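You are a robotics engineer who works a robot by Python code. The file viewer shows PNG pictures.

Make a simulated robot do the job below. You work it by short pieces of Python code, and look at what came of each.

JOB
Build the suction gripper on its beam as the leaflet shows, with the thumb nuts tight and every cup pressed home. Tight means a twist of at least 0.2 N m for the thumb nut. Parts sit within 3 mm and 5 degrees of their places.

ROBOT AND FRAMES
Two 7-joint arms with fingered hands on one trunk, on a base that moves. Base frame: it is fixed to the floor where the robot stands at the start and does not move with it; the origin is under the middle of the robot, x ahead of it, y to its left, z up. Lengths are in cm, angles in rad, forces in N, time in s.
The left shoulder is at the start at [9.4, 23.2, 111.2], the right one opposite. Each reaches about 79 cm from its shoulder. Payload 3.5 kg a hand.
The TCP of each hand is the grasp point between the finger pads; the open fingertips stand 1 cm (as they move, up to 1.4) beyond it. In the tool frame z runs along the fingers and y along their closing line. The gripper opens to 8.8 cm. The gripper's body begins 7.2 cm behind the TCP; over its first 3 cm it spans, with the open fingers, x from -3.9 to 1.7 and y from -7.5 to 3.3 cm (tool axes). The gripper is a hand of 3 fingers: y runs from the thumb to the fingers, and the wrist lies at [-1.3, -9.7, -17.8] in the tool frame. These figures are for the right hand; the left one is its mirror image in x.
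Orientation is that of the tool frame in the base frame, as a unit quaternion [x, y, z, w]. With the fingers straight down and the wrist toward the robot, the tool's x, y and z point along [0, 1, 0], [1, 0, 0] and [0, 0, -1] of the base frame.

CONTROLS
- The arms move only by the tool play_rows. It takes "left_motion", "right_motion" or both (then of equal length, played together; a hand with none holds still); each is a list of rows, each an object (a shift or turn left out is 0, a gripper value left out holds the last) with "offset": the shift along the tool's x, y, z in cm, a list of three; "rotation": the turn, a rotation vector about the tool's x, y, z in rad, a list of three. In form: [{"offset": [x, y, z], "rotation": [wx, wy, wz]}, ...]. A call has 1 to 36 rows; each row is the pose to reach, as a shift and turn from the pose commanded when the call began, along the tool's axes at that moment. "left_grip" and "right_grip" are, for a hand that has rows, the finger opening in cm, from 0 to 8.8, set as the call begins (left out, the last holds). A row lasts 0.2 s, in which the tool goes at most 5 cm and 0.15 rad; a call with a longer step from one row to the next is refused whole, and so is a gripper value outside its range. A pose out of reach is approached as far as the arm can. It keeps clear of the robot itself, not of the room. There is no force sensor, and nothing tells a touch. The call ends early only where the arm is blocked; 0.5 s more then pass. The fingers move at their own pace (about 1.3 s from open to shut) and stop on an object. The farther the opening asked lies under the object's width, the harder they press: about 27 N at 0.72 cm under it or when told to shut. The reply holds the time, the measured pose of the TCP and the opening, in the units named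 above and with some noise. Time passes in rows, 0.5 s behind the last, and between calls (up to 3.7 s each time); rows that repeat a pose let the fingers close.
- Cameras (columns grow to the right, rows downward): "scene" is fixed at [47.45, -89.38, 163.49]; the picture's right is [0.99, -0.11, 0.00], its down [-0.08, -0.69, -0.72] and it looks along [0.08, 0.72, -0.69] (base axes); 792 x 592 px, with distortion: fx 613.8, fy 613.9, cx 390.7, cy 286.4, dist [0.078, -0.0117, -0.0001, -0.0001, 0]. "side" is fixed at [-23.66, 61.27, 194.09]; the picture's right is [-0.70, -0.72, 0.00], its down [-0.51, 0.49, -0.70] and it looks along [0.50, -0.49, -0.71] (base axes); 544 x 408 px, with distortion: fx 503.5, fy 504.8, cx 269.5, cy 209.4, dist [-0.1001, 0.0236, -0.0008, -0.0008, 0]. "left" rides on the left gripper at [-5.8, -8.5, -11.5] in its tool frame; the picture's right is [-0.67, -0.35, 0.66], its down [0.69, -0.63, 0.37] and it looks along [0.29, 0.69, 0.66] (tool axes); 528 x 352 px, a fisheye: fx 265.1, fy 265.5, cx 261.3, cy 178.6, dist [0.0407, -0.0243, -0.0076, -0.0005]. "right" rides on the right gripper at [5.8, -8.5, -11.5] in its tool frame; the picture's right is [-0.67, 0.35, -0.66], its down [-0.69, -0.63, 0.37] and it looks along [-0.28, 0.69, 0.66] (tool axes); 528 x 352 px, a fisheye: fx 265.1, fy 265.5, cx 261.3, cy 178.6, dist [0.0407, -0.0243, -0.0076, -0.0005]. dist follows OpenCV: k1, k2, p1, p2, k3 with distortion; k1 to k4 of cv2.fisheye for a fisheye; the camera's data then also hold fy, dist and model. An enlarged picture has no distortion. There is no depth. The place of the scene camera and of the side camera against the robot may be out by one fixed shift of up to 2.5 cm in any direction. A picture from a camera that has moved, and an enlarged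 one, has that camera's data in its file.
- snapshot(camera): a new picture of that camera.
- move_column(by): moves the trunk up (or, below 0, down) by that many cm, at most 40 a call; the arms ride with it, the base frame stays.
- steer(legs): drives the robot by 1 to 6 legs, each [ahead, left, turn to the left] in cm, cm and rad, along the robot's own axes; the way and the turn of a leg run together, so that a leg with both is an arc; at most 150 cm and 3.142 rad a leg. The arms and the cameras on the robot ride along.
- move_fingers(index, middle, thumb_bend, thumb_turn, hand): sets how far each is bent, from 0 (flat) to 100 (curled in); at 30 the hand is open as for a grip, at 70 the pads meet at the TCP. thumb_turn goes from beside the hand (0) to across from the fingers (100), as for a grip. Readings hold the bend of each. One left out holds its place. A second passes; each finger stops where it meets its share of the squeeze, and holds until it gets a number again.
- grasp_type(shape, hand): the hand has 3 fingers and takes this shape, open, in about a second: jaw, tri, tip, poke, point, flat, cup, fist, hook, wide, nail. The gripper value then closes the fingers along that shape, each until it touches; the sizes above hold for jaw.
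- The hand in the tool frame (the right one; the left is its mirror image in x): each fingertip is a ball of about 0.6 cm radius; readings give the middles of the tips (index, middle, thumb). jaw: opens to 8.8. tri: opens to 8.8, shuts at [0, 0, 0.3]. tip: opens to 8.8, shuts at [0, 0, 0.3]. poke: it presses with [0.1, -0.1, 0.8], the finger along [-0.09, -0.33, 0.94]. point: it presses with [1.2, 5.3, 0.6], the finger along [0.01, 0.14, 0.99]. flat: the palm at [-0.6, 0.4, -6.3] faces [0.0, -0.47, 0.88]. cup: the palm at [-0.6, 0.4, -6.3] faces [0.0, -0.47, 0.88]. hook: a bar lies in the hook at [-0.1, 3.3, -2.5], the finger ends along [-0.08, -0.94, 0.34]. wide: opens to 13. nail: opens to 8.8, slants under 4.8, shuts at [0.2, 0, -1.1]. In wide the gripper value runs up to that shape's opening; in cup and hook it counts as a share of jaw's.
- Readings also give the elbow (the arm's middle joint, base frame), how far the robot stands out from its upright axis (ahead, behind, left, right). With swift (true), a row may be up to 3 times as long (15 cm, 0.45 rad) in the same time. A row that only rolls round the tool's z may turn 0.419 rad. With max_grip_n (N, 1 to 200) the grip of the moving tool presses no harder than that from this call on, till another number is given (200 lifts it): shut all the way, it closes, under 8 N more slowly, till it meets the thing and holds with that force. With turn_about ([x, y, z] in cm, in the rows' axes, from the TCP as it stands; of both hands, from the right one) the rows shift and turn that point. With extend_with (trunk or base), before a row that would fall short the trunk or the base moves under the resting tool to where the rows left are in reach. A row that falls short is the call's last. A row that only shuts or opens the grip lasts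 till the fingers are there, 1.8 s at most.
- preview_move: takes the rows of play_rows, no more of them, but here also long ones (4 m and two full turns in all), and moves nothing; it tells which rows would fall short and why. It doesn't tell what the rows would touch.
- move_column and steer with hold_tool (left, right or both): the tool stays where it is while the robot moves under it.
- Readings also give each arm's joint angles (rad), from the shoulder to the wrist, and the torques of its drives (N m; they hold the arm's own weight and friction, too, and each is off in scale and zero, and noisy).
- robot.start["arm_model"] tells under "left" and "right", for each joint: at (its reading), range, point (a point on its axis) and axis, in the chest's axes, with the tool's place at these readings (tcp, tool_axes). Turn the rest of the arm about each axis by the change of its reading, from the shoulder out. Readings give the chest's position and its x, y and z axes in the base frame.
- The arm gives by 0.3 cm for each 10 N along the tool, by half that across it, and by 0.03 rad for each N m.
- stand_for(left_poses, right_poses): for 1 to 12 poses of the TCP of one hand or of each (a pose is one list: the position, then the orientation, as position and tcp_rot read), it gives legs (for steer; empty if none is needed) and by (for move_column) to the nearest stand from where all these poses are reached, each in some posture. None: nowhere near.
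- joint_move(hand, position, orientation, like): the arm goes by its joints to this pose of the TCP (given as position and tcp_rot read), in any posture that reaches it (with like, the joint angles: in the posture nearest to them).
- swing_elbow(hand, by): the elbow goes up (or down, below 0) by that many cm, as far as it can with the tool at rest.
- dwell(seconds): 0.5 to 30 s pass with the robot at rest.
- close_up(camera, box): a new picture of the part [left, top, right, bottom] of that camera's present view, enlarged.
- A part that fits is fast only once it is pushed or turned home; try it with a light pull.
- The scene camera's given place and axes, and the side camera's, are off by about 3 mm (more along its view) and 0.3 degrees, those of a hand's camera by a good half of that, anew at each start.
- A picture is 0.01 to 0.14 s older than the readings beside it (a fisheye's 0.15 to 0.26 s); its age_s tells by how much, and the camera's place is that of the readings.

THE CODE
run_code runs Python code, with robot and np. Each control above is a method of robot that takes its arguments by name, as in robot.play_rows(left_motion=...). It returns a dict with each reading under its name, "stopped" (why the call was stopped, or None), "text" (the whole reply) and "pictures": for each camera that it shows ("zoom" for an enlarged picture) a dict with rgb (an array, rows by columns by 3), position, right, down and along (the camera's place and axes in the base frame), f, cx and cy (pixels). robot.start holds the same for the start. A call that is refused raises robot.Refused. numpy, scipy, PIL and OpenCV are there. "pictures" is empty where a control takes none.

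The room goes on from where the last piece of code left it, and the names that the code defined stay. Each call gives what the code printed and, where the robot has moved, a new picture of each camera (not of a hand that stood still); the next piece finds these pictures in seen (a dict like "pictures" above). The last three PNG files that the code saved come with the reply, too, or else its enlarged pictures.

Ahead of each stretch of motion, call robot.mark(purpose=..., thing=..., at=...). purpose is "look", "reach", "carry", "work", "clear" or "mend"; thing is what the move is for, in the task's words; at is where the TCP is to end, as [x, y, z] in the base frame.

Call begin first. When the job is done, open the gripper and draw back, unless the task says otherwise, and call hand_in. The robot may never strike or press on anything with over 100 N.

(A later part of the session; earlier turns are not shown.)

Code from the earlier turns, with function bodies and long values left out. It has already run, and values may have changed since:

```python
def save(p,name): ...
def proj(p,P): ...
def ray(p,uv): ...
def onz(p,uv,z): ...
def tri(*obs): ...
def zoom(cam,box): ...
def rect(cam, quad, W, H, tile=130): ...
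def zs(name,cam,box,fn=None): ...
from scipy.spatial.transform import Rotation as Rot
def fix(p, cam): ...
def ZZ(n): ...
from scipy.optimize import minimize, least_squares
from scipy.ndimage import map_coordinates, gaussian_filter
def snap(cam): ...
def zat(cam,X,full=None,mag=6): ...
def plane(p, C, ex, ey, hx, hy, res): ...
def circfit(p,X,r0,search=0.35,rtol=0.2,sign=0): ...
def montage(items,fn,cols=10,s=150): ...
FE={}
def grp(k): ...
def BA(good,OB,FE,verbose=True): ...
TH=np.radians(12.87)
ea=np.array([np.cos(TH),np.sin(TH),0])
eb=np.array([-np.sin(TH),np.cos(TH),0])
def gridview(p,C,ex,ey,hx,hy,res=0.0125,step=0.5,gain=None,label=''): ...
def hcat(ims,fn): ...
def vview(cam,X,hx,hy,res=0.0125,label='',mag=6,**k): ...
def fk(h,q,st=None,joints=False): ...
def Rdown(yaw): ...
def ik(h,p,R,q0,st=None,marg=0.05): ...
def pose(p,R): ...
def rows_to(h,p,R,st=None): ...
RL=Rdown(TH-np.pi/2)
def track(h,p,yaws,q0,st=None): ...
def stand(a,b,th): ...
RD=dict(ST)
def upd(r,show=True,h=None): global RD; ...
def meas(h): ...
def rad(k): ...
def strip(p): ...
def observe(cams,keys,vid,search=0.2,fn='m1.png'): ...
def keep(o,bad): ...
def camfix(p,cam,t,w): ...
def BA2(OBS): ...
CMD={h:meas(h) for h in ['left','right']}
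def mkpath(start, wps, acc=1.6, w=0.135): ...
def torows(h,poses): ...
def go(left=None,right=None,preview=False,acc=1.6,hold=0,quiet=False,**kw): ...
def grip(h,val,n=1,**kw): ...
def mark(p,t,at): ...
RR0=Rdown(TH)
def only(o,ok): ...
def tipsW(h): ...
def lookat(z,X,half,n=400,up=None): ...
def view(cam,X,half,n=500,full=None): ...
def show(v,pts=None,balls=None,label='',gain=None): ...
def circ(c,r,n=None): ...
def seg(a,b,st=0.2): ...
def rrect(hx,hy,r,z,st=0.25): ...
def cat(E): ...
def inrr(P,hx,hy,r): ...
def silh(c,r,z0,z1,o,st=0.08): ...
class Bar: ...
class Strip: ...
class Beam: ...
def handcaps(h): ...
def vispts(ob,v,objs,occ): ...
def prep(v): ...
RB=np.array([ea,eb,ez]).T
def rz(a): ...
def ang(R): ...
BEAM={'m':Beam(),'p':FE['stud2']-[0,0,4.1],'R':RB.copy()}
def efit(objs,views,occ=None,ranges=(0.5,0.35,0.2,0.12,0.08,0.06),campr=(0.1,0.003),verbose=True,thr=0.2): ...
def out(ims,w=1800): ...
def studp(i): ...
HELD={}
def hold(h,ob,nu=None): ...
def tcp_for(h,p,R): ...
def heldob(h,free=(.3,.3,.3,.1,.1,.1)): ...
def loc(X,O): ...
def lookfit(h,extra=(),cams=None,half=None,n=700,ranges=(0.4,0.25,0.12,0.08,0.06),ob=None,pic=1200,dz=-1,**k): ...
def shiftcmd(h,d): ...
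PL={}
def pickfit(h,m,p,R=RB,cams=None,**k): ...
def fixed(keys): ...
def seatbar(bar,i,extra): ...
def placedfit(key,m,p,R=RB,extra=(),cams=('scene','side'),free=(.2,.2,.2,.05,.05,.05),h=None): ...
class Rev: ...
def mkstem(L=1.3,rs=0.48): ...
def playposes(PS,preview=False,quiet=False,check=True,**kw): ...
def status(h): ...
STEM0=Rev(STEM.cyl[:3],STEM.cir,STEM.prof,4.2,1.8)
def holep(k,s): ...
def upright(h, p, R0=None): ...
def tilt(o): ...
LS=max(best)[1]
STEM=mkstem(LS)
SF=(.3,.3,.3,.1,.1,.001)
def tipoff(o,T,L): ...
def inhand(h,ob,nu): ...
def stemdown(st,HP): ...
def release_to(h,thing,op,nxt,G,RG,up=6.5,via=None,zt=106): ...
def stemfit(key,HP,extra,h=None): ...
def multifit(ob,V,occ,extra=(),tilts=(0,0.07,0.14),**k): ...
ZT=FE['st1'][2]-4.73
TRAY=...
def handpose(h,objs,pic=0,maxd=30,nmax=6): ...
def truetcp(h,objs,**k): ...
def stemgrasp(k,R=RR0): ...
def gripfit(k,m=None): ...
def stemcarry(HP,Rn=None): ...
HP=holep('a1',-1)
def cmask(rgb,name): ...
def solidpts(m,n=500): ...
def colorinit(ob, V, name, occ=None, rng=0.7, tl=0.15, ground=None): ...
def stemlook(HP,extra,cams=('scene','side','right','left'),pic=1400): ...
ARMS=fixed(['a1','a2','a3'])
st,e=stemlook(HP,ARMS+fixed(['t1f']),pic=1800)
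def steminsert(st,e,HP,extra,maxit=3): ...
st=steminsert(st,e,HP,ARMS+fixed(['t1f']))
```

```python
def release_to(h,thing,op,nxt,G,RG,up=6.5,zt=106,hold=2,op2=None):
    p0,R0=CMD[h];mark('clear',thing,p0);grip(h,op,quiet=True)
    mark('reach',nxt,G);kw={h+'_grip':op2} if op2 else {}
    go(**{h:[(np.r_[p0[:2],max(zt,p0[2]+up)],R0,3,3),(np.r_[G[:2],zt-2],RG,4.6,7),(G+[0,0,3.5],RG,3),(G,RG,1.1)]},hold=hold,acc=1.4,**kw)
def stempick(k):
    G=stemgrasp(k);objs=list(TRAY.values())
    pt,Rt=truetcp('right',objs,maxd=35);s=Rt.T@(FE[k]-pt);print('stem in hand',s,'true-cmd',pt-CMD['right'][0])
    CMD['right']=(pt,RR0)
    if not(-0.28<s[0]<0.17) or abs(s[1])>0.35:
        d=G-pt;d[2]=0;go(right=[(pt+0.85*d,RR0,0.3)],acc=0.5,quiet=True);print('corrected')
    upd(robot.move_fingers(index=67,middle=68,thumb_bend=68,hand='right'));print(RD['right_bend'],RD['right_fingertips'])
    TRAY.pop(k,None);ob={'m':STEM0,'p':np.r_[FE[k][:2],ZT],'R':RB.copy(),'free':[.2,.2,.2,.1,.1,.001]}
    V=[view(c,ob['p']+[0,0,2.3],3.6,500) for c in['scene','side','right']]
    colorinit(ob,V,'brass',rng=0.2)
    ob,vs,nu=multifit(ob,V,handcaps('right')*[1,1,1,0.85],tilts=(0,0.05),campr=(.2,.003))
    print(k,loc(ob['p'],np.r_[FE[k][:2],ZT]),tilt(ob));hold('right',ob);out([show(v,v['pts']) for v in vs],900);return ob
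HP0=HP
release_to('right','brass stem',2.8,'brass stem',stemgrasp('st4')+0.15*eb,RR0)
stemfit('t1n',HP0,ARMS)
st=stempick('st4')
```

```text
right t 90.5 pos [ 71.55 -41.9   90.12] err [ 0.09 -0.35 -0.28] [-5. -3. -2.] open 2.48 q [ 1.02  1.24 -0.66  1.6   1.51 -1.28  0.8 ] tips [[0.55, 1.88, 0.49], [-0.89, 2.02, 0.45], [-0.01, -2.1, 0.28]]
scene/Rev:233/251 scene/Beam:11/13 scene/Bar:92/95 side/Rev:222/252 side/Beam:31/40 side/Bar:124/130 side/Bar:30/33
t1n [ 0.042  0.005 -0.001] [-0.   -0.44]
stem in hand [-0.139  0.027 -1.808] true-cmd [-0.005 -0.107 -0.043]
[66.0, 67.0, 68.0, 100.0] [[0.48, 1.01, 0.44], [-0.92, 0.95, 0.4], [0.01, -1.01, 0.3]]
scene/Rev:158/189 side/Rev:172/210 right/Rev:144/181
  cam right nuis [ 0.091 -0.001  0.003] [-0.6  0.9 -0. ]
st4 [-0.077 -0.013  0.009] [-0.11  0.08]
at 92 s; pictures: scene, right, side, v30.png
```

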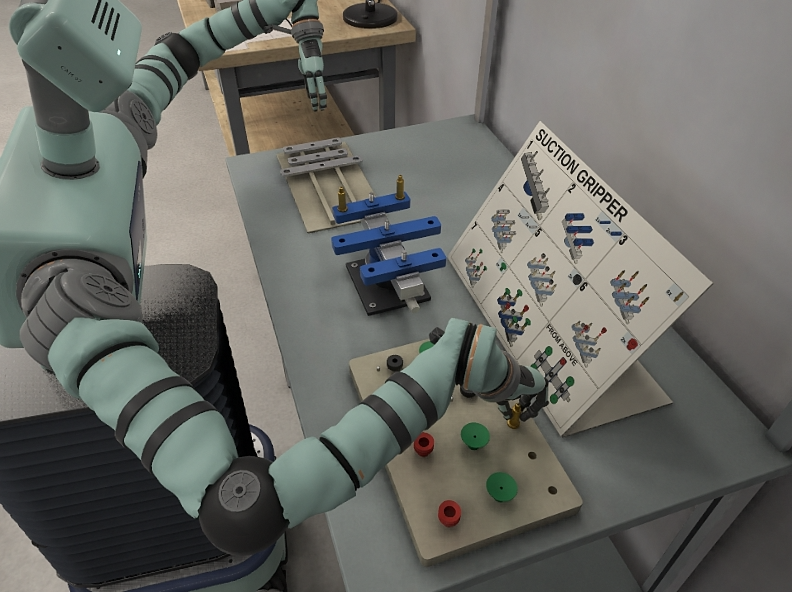

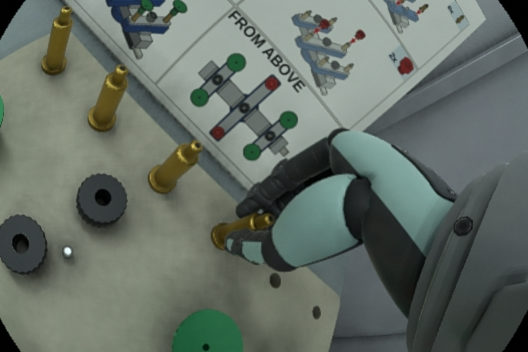

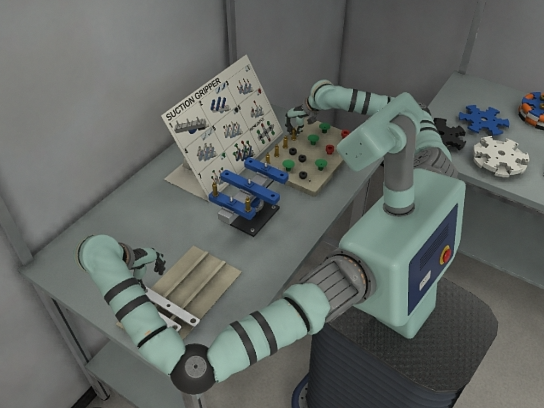

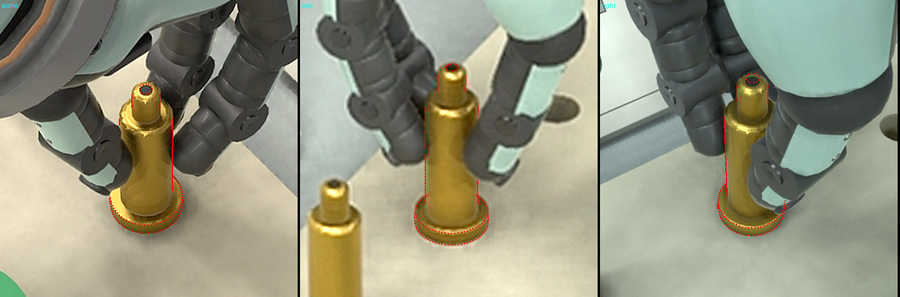

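```python
BIAS=0.15*ea+0.18*eb
HP=holep('a2',1);stemcarry(HP+BIAS)
EX=ARMS+fixed(['t1f','t1n'])
st,e=stemlook(HP,EX,pic=0)
st=steminsert(st,e,HP,EX)
```

```text
right t 96.1 pos [ 64.81  -6.48 102.27] err [ 0.16 -0.4  -0.38] [-6. -6. -2.] open 0.53 q [ 1.78  0.6  -1.06  1.53  1.63 -1.87  1.74] tips [[0.48, 1.01, 0.44], [-0.9, 0.89, 0.35], [0.01, -1.01, 0.3]]
scene/Rev:217/261 scene/Bar:17/17 scene/Bar:83/87 side/Rev:192/255 side/Bar:64/84 side/Rev:12/15 right/Rev:172/210 right/Bar:71/81 left/Rev:128/204 left/Bar:47/70 left/Bar:39/40 left/Rev:104/128
  cam left nuis [ 0.068 -0.136 -0.026] [ 2.3 -3.7 -1.7]
  cam right nuis [-0.11  -0.069  0.261] [ 6.9 -1.7  0.6]
tip off [0.064 0.197 0.577] tilt [ 1.73 -2.15] score 697 sd [0.003 0.004 0.005]
scene/Rev:224/260 scene/Bar:18/18 scene/Bar:89/89 side/Rev:191/248 side/Bar:73/84 side/Rev:24/31 right/Rev:195/217 right/Bar:82/85 left/Rev:168/216 left/Bar:51/64 left/Bar:46/47 left/Rev:126/142
  cam left nuis [-0.168  0.033  0.251] [4.  1.4 1.2]
  cam right nuis [-0.134  0.01   0.084] [-2.2  2.2 -1.7]
tip off [-0.002  0.006  0.199] tilt [0.18 0.19] score 767 sd [0.003 0.004 0.005]
scene/Rev:197/228 scene/Bar:18/18 scene/Bar:91/96 side/Rev:122/210 side/Bar:75/92 side/Rev:32/40 right/Rev:136/173 right/Bar:66/81 left/Rev:104/178 left/Bar:18/18 left/Bar:69/75 left/Bar:44/46 left/Rev:160/192
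  cam left nuis [ 0.05  -0.193 -0.008] [ 1.7 -1.7 -1. ]
  cam right nuis [-0.131  0.023  0.136] [ 1.7 -1.4 -1.9]
tip off [ 0.021  0.067 -0.597] tilt [-0.01 -0.47] score 539 sd [0.003 0.004 0.005]
at 100 s; pictures: scene, right, side, v31.png
```

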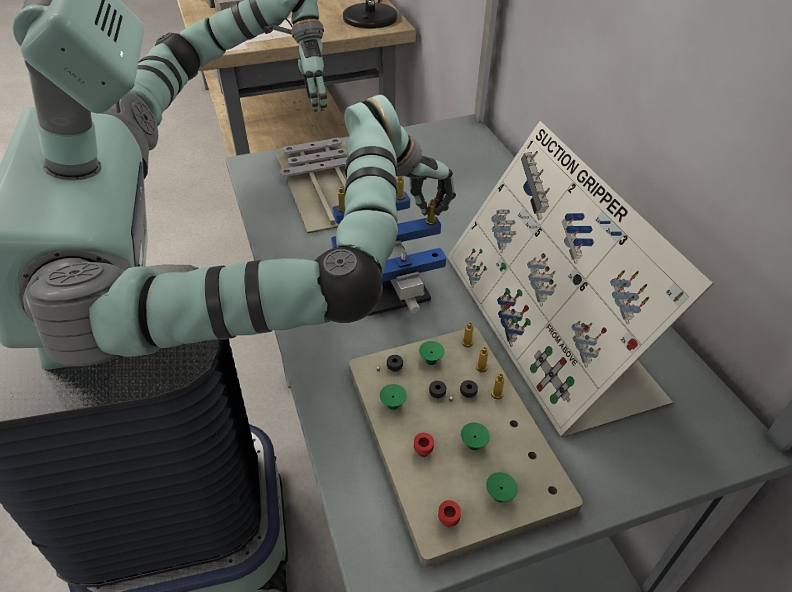

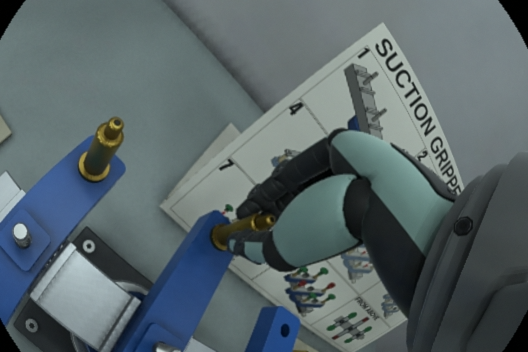

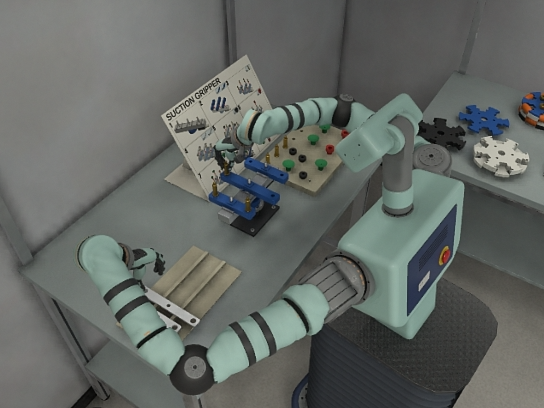

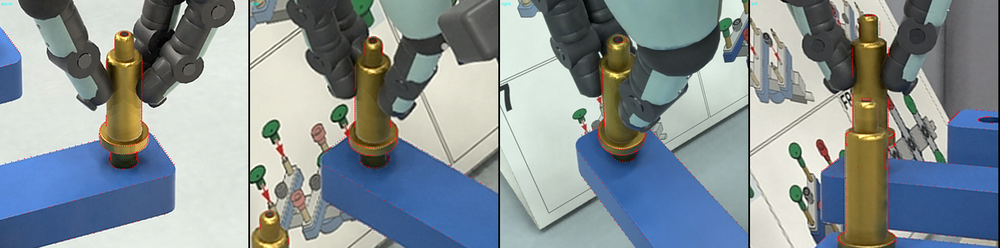

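```python
def multifit(ob,V,occ,extra=(),tilts=(0,0.07,0.14),verbose=False,**k):
    V=[prep(v) for v in V if v is not None];best=None
    for t in tilts:
        for a in (np.arange(4)*np.pi/2 if t else [0]):
            o=dict(ob);o['R']=Rot.from_rotvec([t*np.cos(a),t*np.sin(a),0]).as_matrix()@ob['R']
            efit([o]+list(extra),V,occ,verbose=False,ranges=(.25,.12,.06),**k)
            if best is None or o['score']>best['score']:best=o
    vs,nu=efit([best]+list(extra),V,occ,ranges=(.12,.08,.06),verbose=verbose,**k);return best,vs,nu
def stemcycle(prevkey,k,arm,s):
    global HP,st,EX
    HP0=HP
    release_to('right','brass stem',2.8,'brass stem',stemgrasp(k)+0.08*eb,RR0)
    stemfit(prevkey,HP0,ARMS,h='right')
    st=stempick(k)
    assert np.hypot(*tilt(st))<4 and min(RD['right_bend'][:3])>62
    o,_=placedfit(arm,PL[arm]['m'],PL[arm]['p'],PL[arm]['R'],extra=[dict(x,noedge=1) for x in fixed([q for q in PL if q!=arm])],free=(.05,.05,.02,.005,.005,.02),cams=('side',),h='right');print(arm,o['p'],ang(o['R']))
    HP=holep(arm,s);stemcarry(HP+BIAS)
    EX=fixed(list(PL))
    st,e=stemlook(HP,EX,pic=0)
    st=steminsert(st,e,HP,EX)
BIAS=0.15*ea+0.05*eb
stemcycle('t2f','st3','a2',-1)
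```

```text
right t 104.9 pos [ 70.37 -36.7   90.11] err [ 0.09 -0.34 -0.29] [-2. -3.  4.] open 2.85 q [ 1.12  1.21 -0.77  1.7   1.46 -1.34  1.  ] tips [[0.45, 2.06, 0.32], [-0.99, 2.01, 0.33], [0.04, -2.06, 0.21]]
scene/Rev:247/251 scene/Bar:9/9 scene/Bar:68/68 side/Rev:234/252 side/Bar:56/67
t2f [ 0.012 -0.04   0.003] [-0.18 -0.25]
stem in hand [-0.215  0.15  -1.832] true-cmd [-0.159  0.012 -0.066]
[68.0, 68.0, 67.0, 100.0] [[0.62, 0.87, 0.32], [-0.9, 0.84, 0.44], [-0.17, -1.08, 0.17]]
st3 [-0.078 -0.035  0.007] [-0.28 -0.9 ]
side/Bar:325/354 side/Beam:163/270
a2 [56.679 -8.057 95.778] [ 0.21  0.19 -1.35]
right t 111.3 pos [ 49.06  -9.53 102.34] err [ 0.2  -0.22 -0.3 ] [ 2.  3. -1.] open 0.51 q [ 1.97  0.78 -1.21  2.15  1.94 -2.01  2.34] tips [[0.62, 0.87, 0.32], [-0.9, 0.84, 0.44], [-0.15, -1.1, 0.13]]
tip off [-0.042  0.178  0.615] tilt [ 1.93 -1.15] score 569 sd [0.006 0.007 0.007]
tip off [ 0.033 -0.107  0.136] tilt [ 0.01 -0.37] score 492 sd [0.006 0.007 0.007]
tip off [ 0.    -0.068 -0.405] tilt [0.01 2.36] score 420 sd [0.006 0.008 0.008]
at 115 s; pictures: scene, right, side, v32.png, v33.png
```

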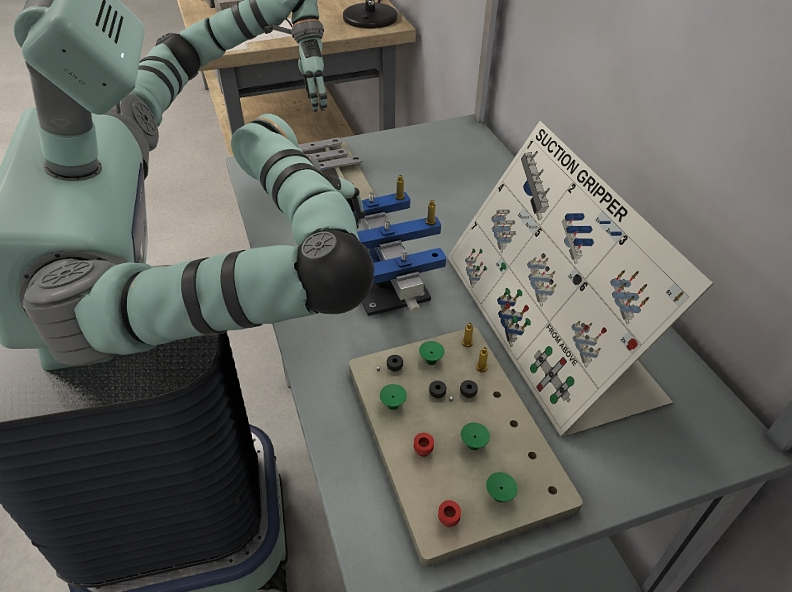

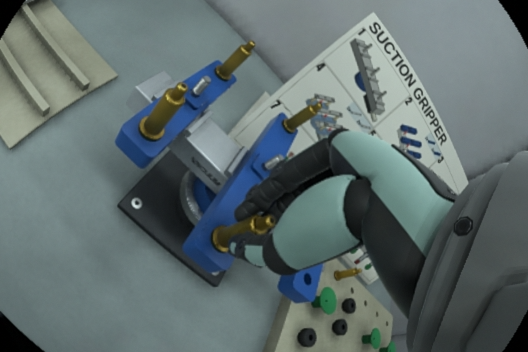

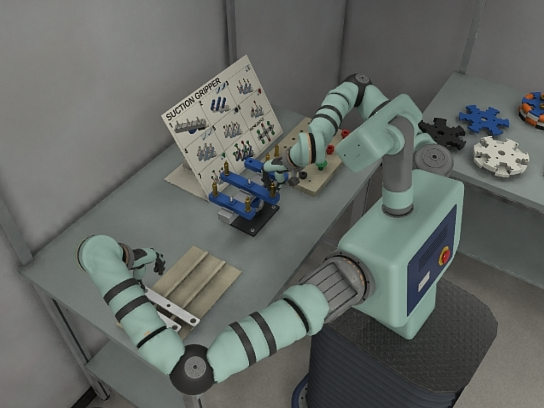

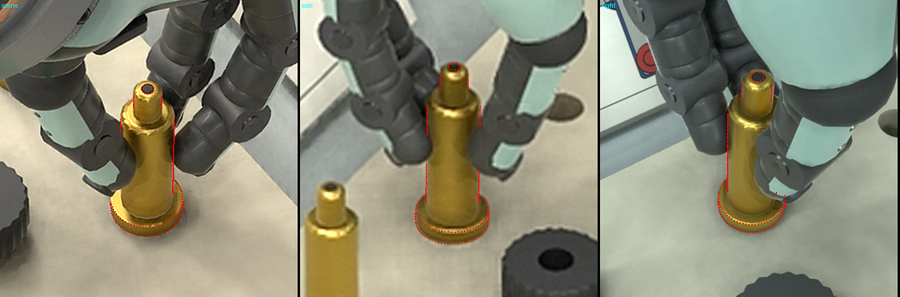

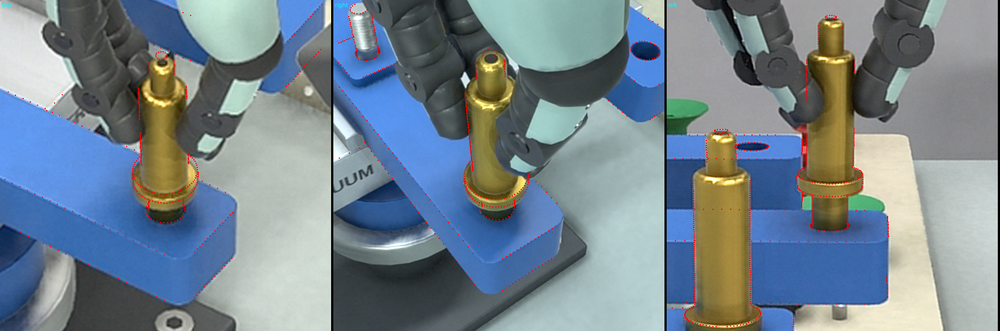

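```python
BIAS=0.17*ea
stemcycle('t2n','st2','a3',-1)
```

```text
right t 119.3 pos [ 69.28 -31.39  90.16] err [ 0.19 -0.3  -0.24] [0. 0. 1.] open 2.67 q [ 1.19  1.12 -0.84  1.75  1.4  -1.42  1.18] tips [[0.55, 1.99, 0.33], [-0.93, 2.0, 0.38], [0.06, -2.08, 0.31]]
scene/Rev:239/251 scene/Bar:76/99 scene/Bar:89/90 side/Rev:235/252 side/Beam:7/11 side/Bar:94/96 side/Bar:66/66
t2n [ 0.043 -0.028 -0.038] [0.02 0.02]
stem in hand [-0.141 -0.034 -1.726] true-cmd [ 0.033 -0.011  0.04 ]
[64.0, 68.0, 68.0, 100.0] [[0.49, 1.19, 0.44], [-0.85, 0.78, 0.33], [0.15, -1.0, 0.3]]
st2 [0.084 0.012 0.065] [ 2.5  -0.47]
side/Bar:304/328 side/Beam:101/168
a3 [ 58.495 -16.318  95.775] [ 0.15  0.11 -0.11]
right t 124.4 pos [ 53.35 -17.66 102.36] err [ 0.26 -0.27 -0.31] [2. 1. 1.] open 0.55 q [ 1.76  1.05 -1.07  2.25  1.83 -1.95  2.09] tips [[0.54, 1.43, 0.44], [-0.95, 0.83, 0.38], [0.14, -0.62, 0.2]]
tip off [0.324 0.153 0.591] tilt [ 2.65 -2.02] score 770 sd [0.003 0.004 0.004]
tip off [0.017 0.084 0.167] tilt [-0.13 -0.21] score 793 sd [0.003 0.004 0.004]
tip off [-0.013 -0.034 -0.447] tilt [0.02 0.7 ] score 616 sd [0.003 0.004 0.005]
at 127 s; pictures: scene, right, side, v34.png, v35.png
```

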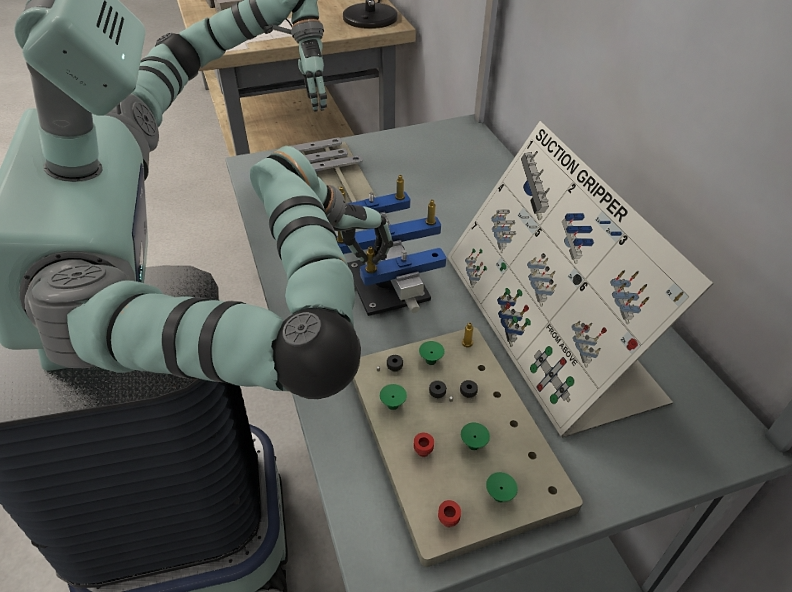

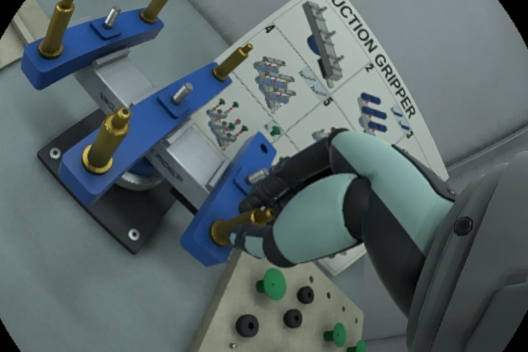

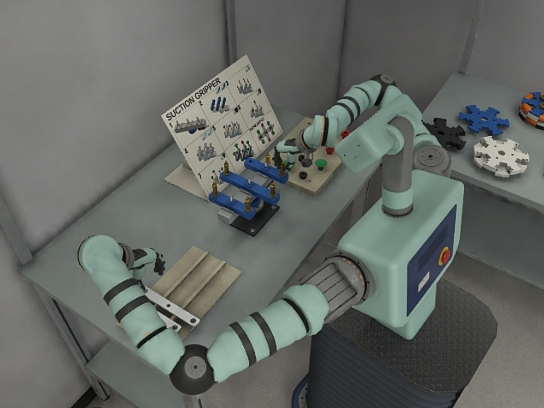

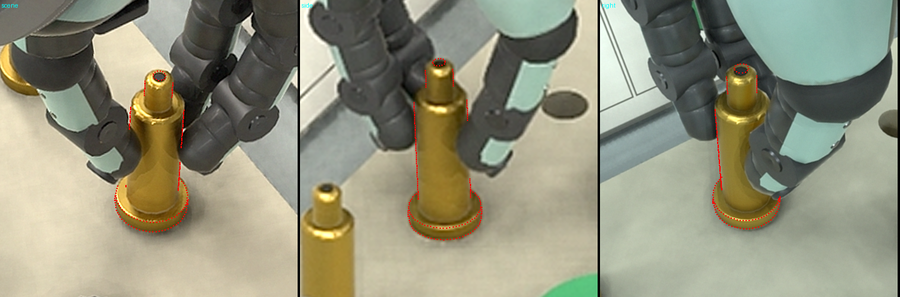

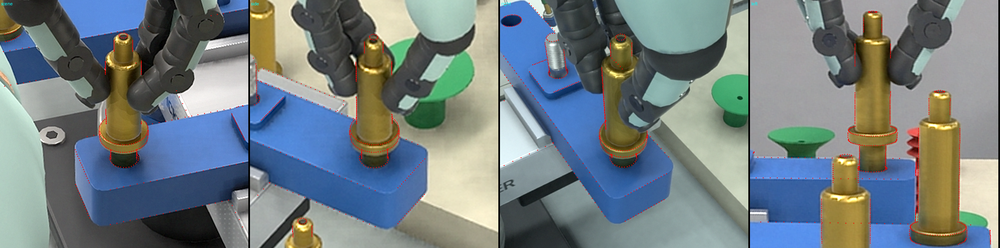

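```python
BIAS=0.1*ea-0.05*eb
for k in ['a2','a3','t2n','t2f']:TRAY[k]=PL[k]
stemcycle('t3n','st1','a3',1)
```

```text
right t 131.6 pos [ 68.13 -26.04  89.95] err [ 0.23 -0.2  -0.45] [-4. -2.  1.] open 2.81 q [ 1.29  1.04 -0.93  1.79  1.38 -1.5   1.35] tips [[0.49, 1.95, 0.35], [-0.98, 2.05, 0.5], [0.01, -2.07, 0.29]]
scene/Rev:247/252 scene/Beam:10/12 scene/Bar:62/68 scene/Bar:67/98 side/Rev:190/252 side/Beam:20/22 side/Bar:119/119
t3n [-0.039 -0.014  0.002] [ 0.12 -0.72]
stem in hand [-0.107 -0.137 -2.04 ] true-cmd [ 0.153 -0.029 -0.275]
[65.0, 67.0, 67.0, 100.0] [[0.51, 1.13, 0.34], [-0.91, 0.87, 0.24], [0.11, -1.11, 0.36]]
st1 [0.073 0.002 0.02 ] [0.08 0.37]
side/Bar:262/289 side/Beam:114/168
a3 [ 58.498 -16.32   95.77 ] [ 0.2   0.09 -0.13]
right t 136.2 pos [ 63.89 -15.18 102.27] err [-0.13 -0.13 -0.11] [-2.  2.  1.] open 0.53 q [ 1.71  0.88 -1.04  1.78  1.7  -1.82  1.7 ] tips [[0.57, 0.85, 0.33], [-0.94, 0.85, 0.17], [-0.22, -0.96, 0.17]]
tip off [ 0.062 -0.18   0.701] tilt [1.33 2.3 ] score 774 sd [0.003 0.004 0.004]
tip off [ 0.006 -0.06   0.203] tilt [0.01 0.17] score 674 sd [0.003 0.004 0.004]
tip off [-0.029  0.024 -0.5  ] tilt [0.03 0.11] score 619 sd [0.003 0.004 0.005]
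at 139 s; pictures: scene, right, side, v36.png, v37.png
```

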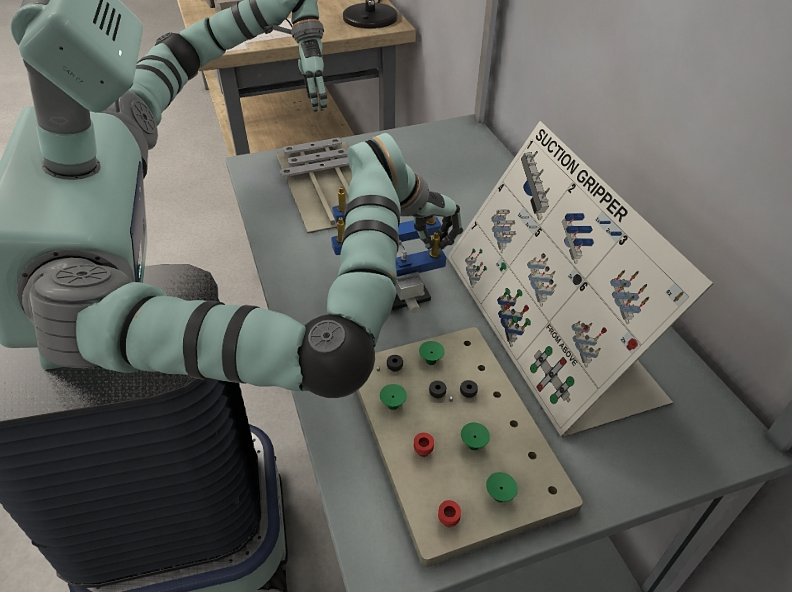

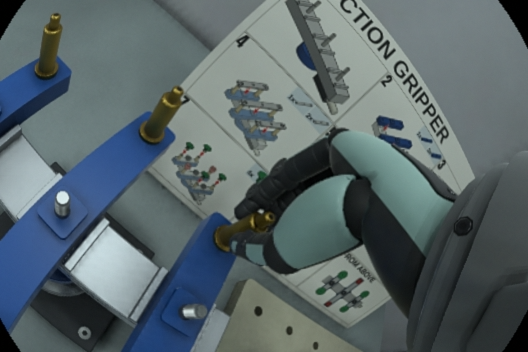

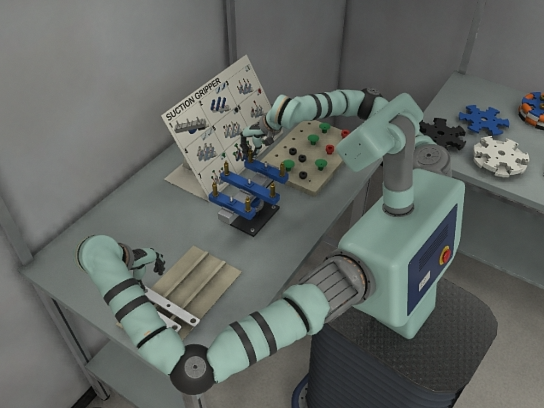

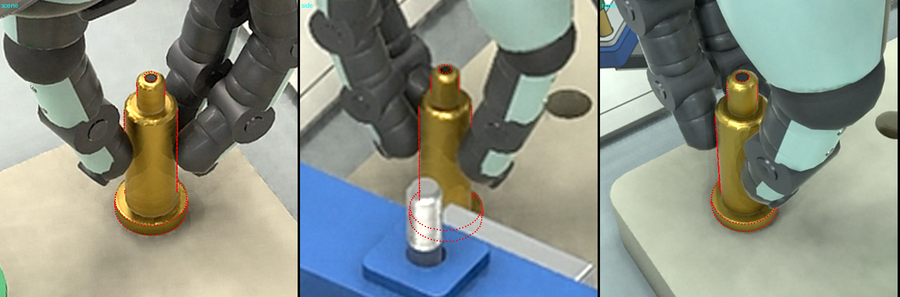

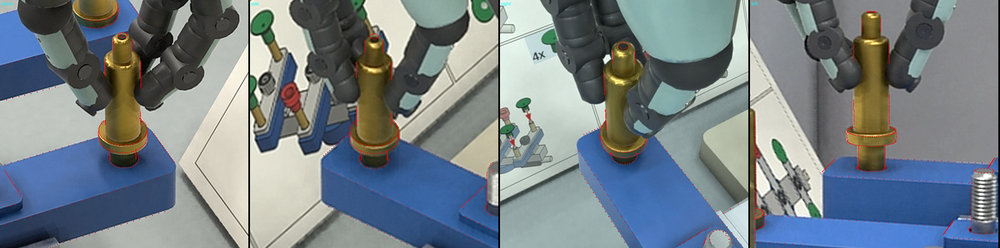

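```python
HP0=HP
p0,R0=CMD['right'];mark('clear','brass stem',p0);grip('right',2.8,quiet=True)
WR=np.array([63.5,-46,96.])
wr=[(np.r_[p0[:2],107],R0,3,3),(np.r_[WR[:2],103],RR0,4.6,6),(WR,RR0,3)]
ZS=FE['s2c'][2]
for k in ['s2c','s1c','s3c']:
    G=np.r_[FE[k][:2],ZS-0.1];go(left=[(G+[0,0,5],RL,4,3),(G,RL,1.1)],preview=True)
```

```text
8 rows: every row is in reach
8 rows: every row is in reach
9 rows: every row is in reach
at 140 s; pictures: scene, right, side
```

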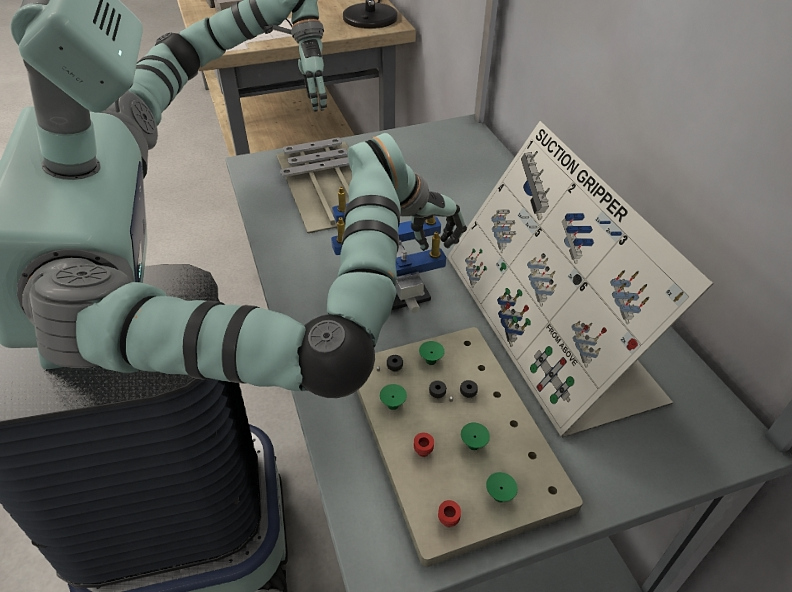

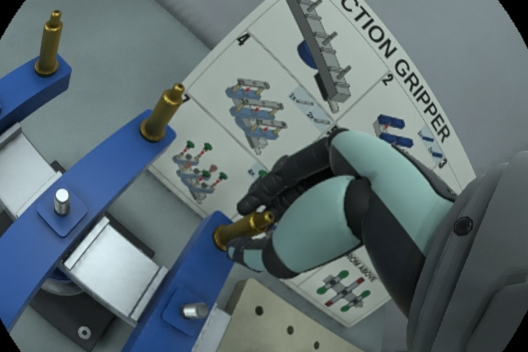

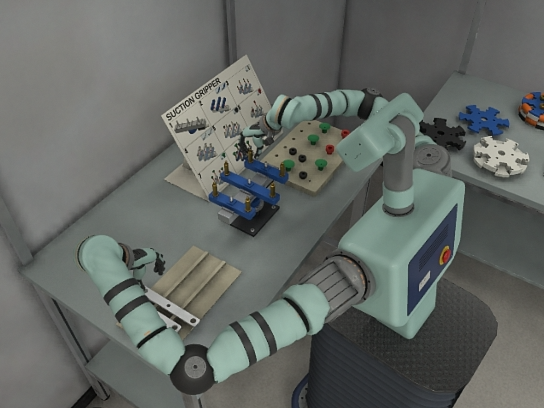

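```python
STR={}
for k,L in [('s1',8),('s2',5.5),('s3',5.5)]:
    o={'m':Strip(L),'p':FE[k+'c']-[0,0,.55],'R':RB.copy(),'free':[.1,.1,.03,.005,.005,.03]}
    efit([o],[view(c,o['p'],o['m'].size,700) for c in['scene','left']],handcaps('left'),ranges=(.25,.12,.08,.06),campr=(.2,.003));STR[k]=o;print(k,o['p'],ang(o['R']))
def stripgrasp(k,db=0):return STR[k]['p']+[0,0,0.22+0.3]+db*eb-0.05*ea
G=stripgrasp('s2',0.15)
mark('reach','short clamp strip',G)
go(left=[(G+[0,0,6],RL,3,3),(G+[0,0,1.7],RL,1.1)],right=wr,left_grip=3.1,hold=2)
stemfit('t3f',HP0,ARMS)
pt,Rt=truetcp('left',list(STR.values()));T=pt+np.array(RD['left_fingertips'])@Rt.T
print(pt-CMD['left'][0]);print([loc(t,STR['s2']['p']) for t in T],loc(STR['s1']['p'],STR['s2']['p']))
out([show(view(c,pt-[0,0,1],3.5,500),balls=[(t,0.5) for t in (T if c!='left' else tipsW('left'))]) for c in['scene','side','left']],1500)
```

```text
scene/Strip:259/359 left/Strip:258/262
  cam left nuis [-0.007 -0.23  -0.044] [ 1.4  0.7 -0.1]
s1 [45.972 29.536 86.993] [ 0.66 -0.03 -0.16]
scene/Strip:285/300 left/Strip:295/299
  cam left nuis [-0.029 -0.221 -0.034] [ 0.8 -2.1  1.4]
s2 [45.193 33.429 86.993] [ 0.64  0.01 -0.06]
scene/Strip:276/300 left/Strip:289/299
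  cam left nuis [-0.003 -0.192 -0.04 ] [ 1.6 -0.8  1.1]
s3 [44.085 38.319 86.99 ] [ 0.55  0.04 -0.04]
left t 143.9 pos [45.42 33.58 89.08] err [ 0.31  0.02 -0.13] [-1. -6.  4.] open 3.22 q [ 0.4   1.24  0.13  1.55  2.58 -2.1  -0.54] tips [[-0.47, 2.08, 0.3], [0.98, 2.08, 0.28], [0.05, -2.22, 0.16]]
right t 143.9 pos [ 63.57 -46.23  95.86] err [ 0.07 -0.23 -0.14] [0. 0. 1.] open 2.65 q [ 0.96  1.66 -0.66  1.89  1.74 -1.16  0.81] tips [[0.54, 2.0, 0.49], [-0.83, 1.95, 0.3], [-0.05, -2.04, 0.23]]
scene/Rev:242/251 scene/Bar:60/75 scene/Bar:85/85 side/Rev:211/252 side/Beam:21/22 side/Bar:78/102
t3f [-0.006 -0.032  0.03 ] [0.15 0.38]
[ 0.329  0.127 -0.042]
[array([-0.158, -1.883,  1.88 ]), array([ 1.292, -1.874,  1.905]), array([0.336, 2.42 , 2.013])] [-0.107 -3.969 -0.   ]
at 144 s; pictures: scene, right, left, side, v38.png
```

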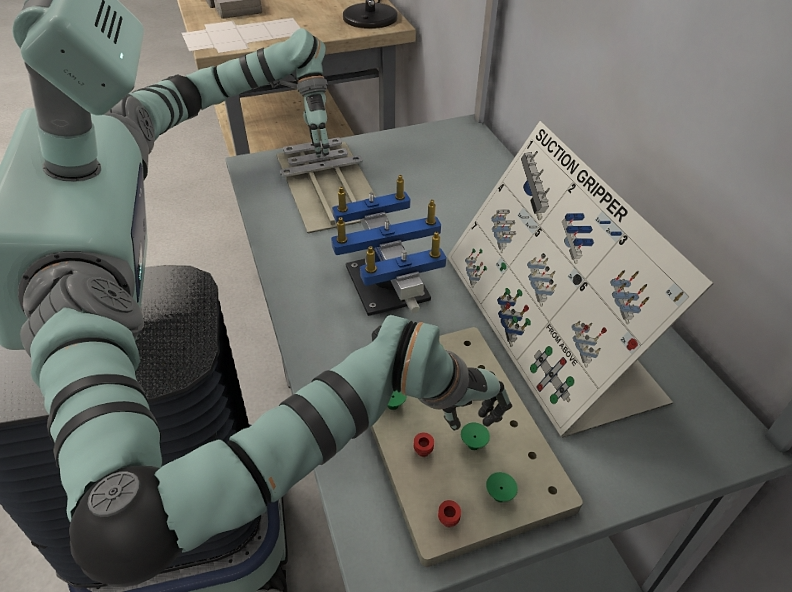

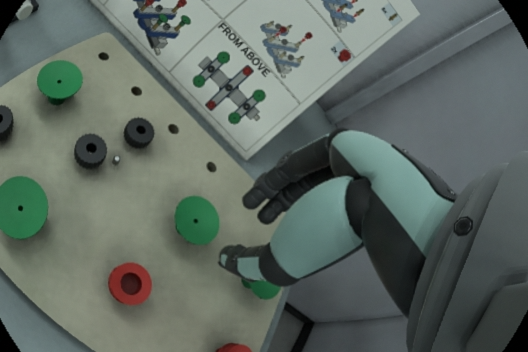

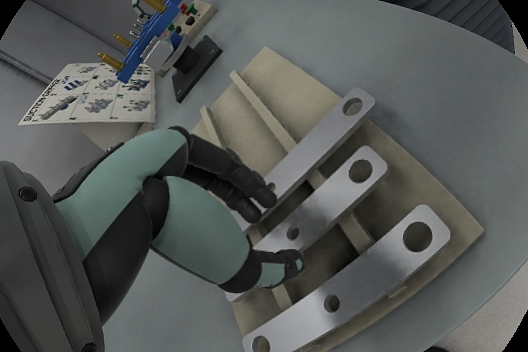

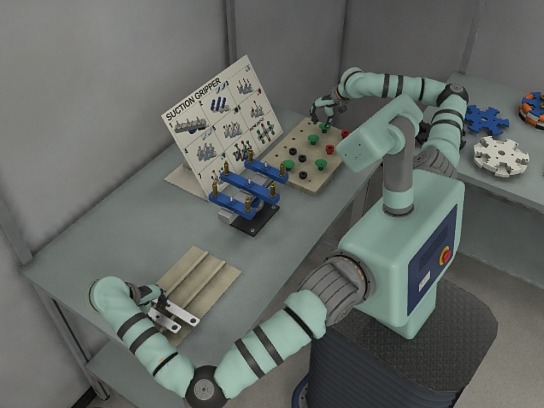

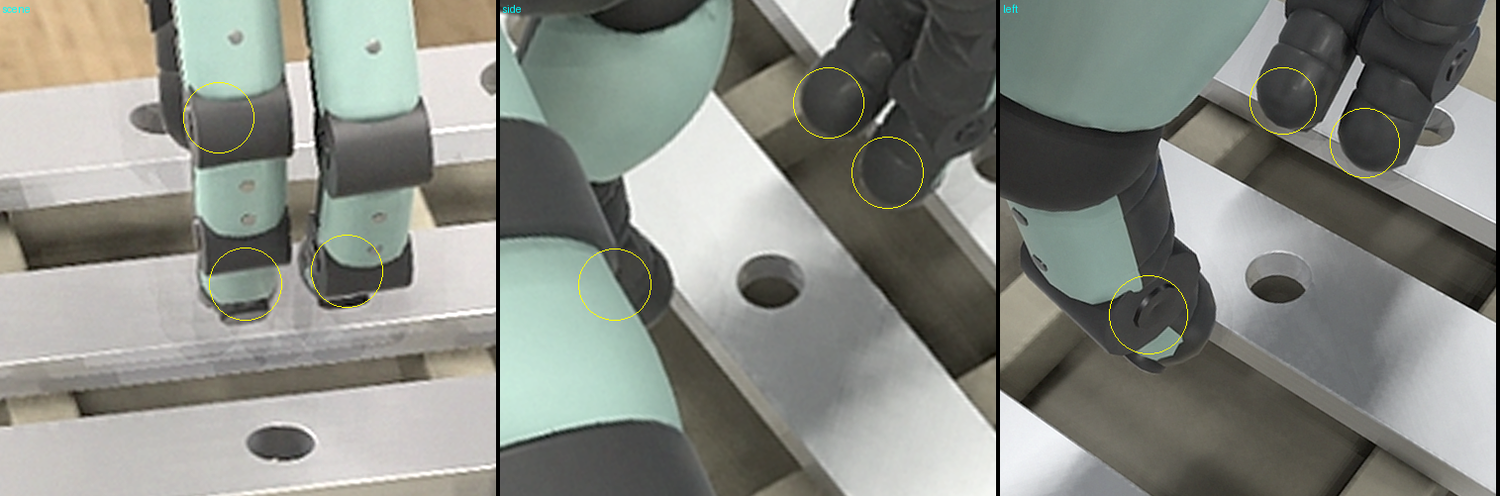

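```python
CMD['left']=(pt,RL)
G=pt-0.3*ea-[0,0,1.68]
go(left=[(G,RL,0.8)])
grip('left',0,max_grip_n=14)
sp,vs=pickfit('left',Strip(5.5),STR['s2']['p'],cams=['scene','left'],campr=(.15,.003))
out([show(v,v['pts']) for v in vs],1400)
```

```text
left t 145.0 pos [45.11 33.53 87.65] err [-0.04 -0.09  0.16] [-3. -6.  4.] open 3.22 q [ 0.38  1.21  0.14  1.56  2.54 -2.08 -0.57] tips [[-0.47, 2.08, 0.3], [1.05, 2.0, 0.3], [0.05, -2.22, 0.16]]
left t 146.1 pos [45.31 33.36 87.42] err [ 0.16 -0.26 -0.07] [-1. -6.  4.] open 2.19 q [ 0.38  1.21  0.14  1.56  2.53 -2.08 -0.57] tips [[-0.51, 1.35, 0.31], [0.93, 1.29, 0.24], [-0.11, -1.81, 0.19]]
scene/Strip:204/230 left/Strip:183/201
  cam left nuis [ 0.005  0.019 -0.009] [ 2.9 -2.6  4. ]
picked [45.112 33.795 86.937] [ 0.97 -0.44  0.79] in hand [ 0.004 -0.175  0.554]
at 146 s; pictures: scene, left, side, v39.png
```

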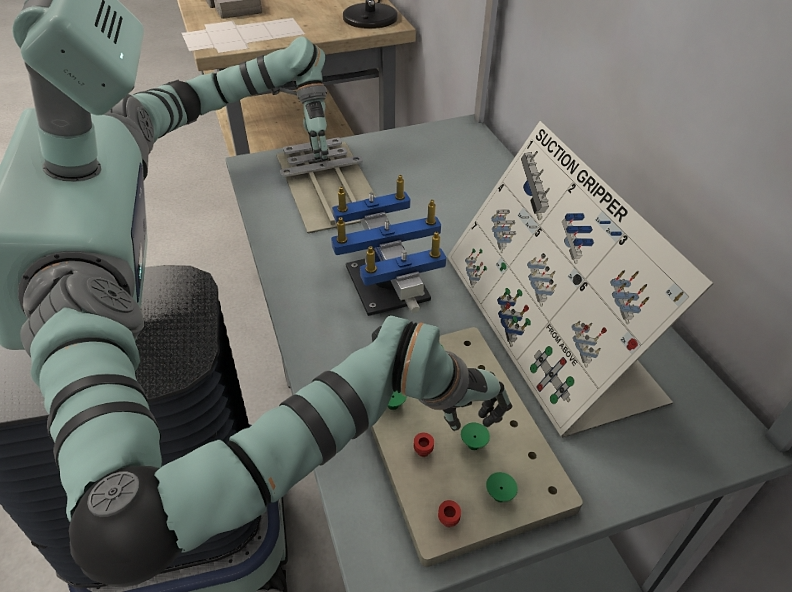

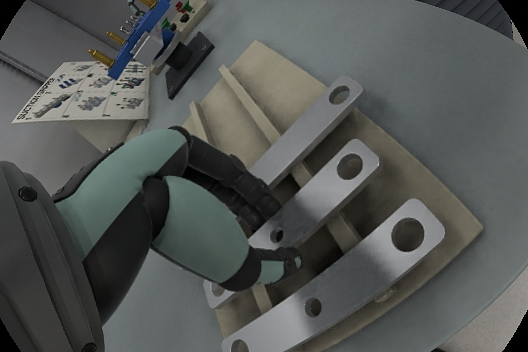

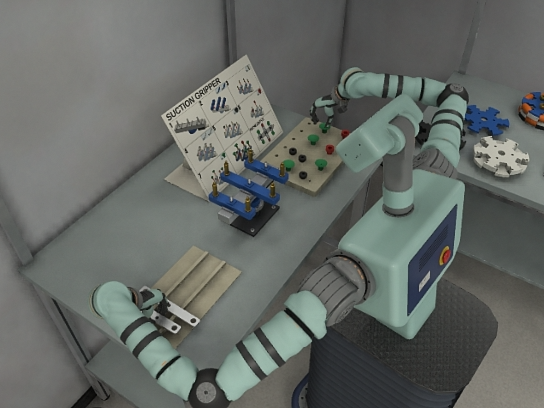

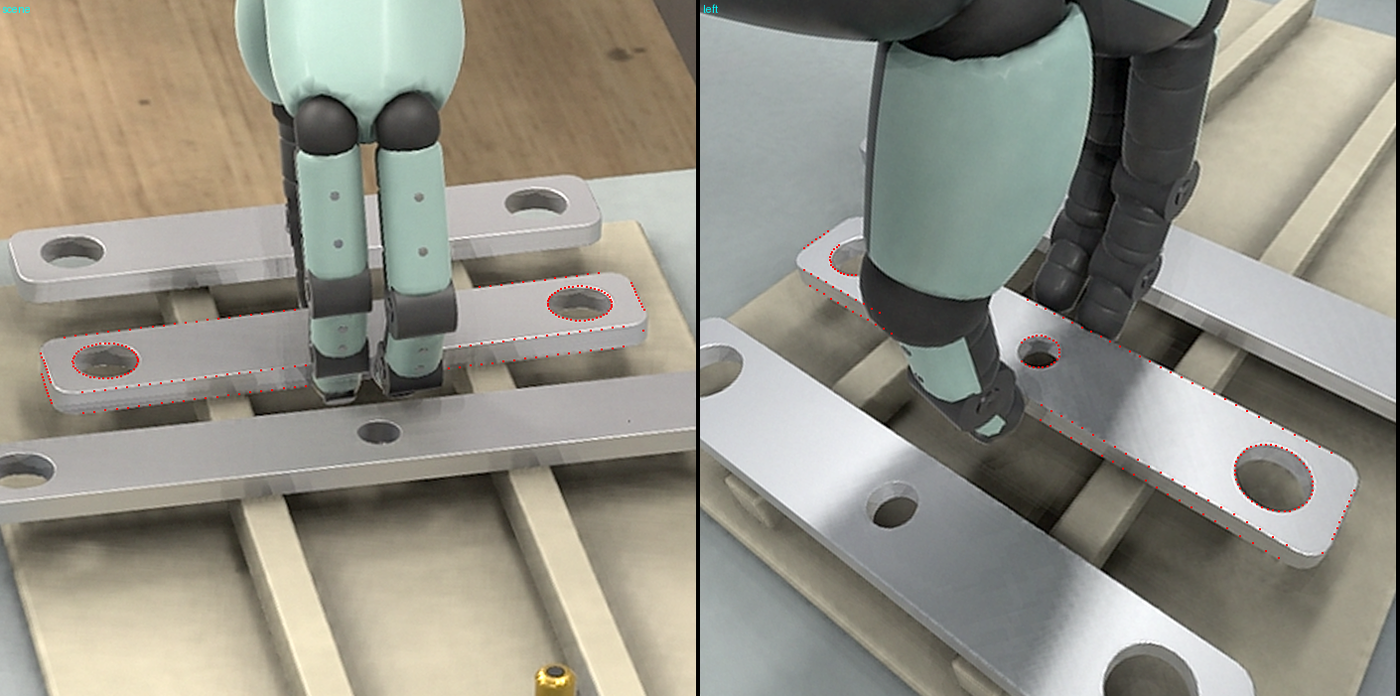

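```python
def striptarget(i):
    f,n=PL[f't{i}f'],PL[f't{i}n'];pf=f['p']+2*f['R'][:,2];pn=n['p']+2*n['R'][:,2];d=pf-pn;yaw=np.arctan2(d[1],d[0])
    c=(0.5*(pf+pn)+studp(i))/2;c[2]=studp(i)[2]+0.06+2.15
    print('stems apart',np.linalg.norm(d).round(3),'mid vs stud',loc(0.5*(pf+pn),studp(i)),'yaw',np.degrees(yaw-TH).round(2));return c,rz(yaw)
def stripcarry(c,Rc,thing):
    p0,R0=CMD['left'];pT,RT=tcp_for('left',c+[0,0,4.8],Rc)
    mark('carry',thing,pT-[0,0,4.6])
    go(left=[(p0+[0,0,2],R0,1.2),(p0+[0,0,7],R0,3,4),(np.r_[FE['b1c'][:2]+[1,-1],107],RT,4.5,6),(pT+[0,0,3.5],RT,4.5,3),(pT,RT,1.0)],hold=2,acc=1.4)
def striplook(c,Rc,pic=1200):
    ob=heldob('left',(.3,.3,.3,.15,.1,.1));V=[view(cm,ob['p']-[0,0,1],ob['m'].size,700) for cm in['scene','side','left']]
    V=[prep(v) for v in V];best=None;ex=[BEAM]+fixed(list(PL))
    for a in([0,0,0],[0,0,.04],[0,0,-.04],[0,.05,0],[0,-.05,0]):
        o=dict(ob);o['R']=ob['R']@Rot.from_rotvec(a).as_matrix();efit([o],V,handcaps('left'),ranges=(.4,.25,.12,.06),verbose=False,campr=(.2,.004))
        if best is None or o['score']>best['score']:best=o
    vs,nu=efit([best]+ex,V,handcaps('left'),ranges=(.15,.1,.06),verbose=False,campr=(.2,.004))
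    if pic:out([show(v,v['pts']) for v in vs],pic)
    e=loc(best['p'],c);a=np.degrees(Rot.from_matrix(Rc.T@best['R']).as_rotvec()).round(2);print('strip off',e,'ang',a,'score',round(best['score']));return best,e,a
c,Rc=striptarget(3);stripcarry(c,Rc,'short clamp strip')
sp,e,a=striplook(c,Rc,1500)
```

```text
stems apart 11.036 mid vs stud [-0.07  -0.008  3.82 ] yaw -0.03
left t 151.2 pos [ 58.83 -16.47 103.19] err [ 0.27  0.04 -0.1 ] [ 0. -4.  8.] open 1.29 q [ 1.61  0.45 -0.72  1.41  2.03 -1.71  0.28] tips [[-0.41, 1.05, 0.28], [1.02, 1.07, 0.34], [-0.12, -1.41, 0.2]]
strip off [0.206 0.11  4.665] ang [-8.68 -0.26  1.99] score 218
at 151 s; pictures: scene, left, side, v40.png
```

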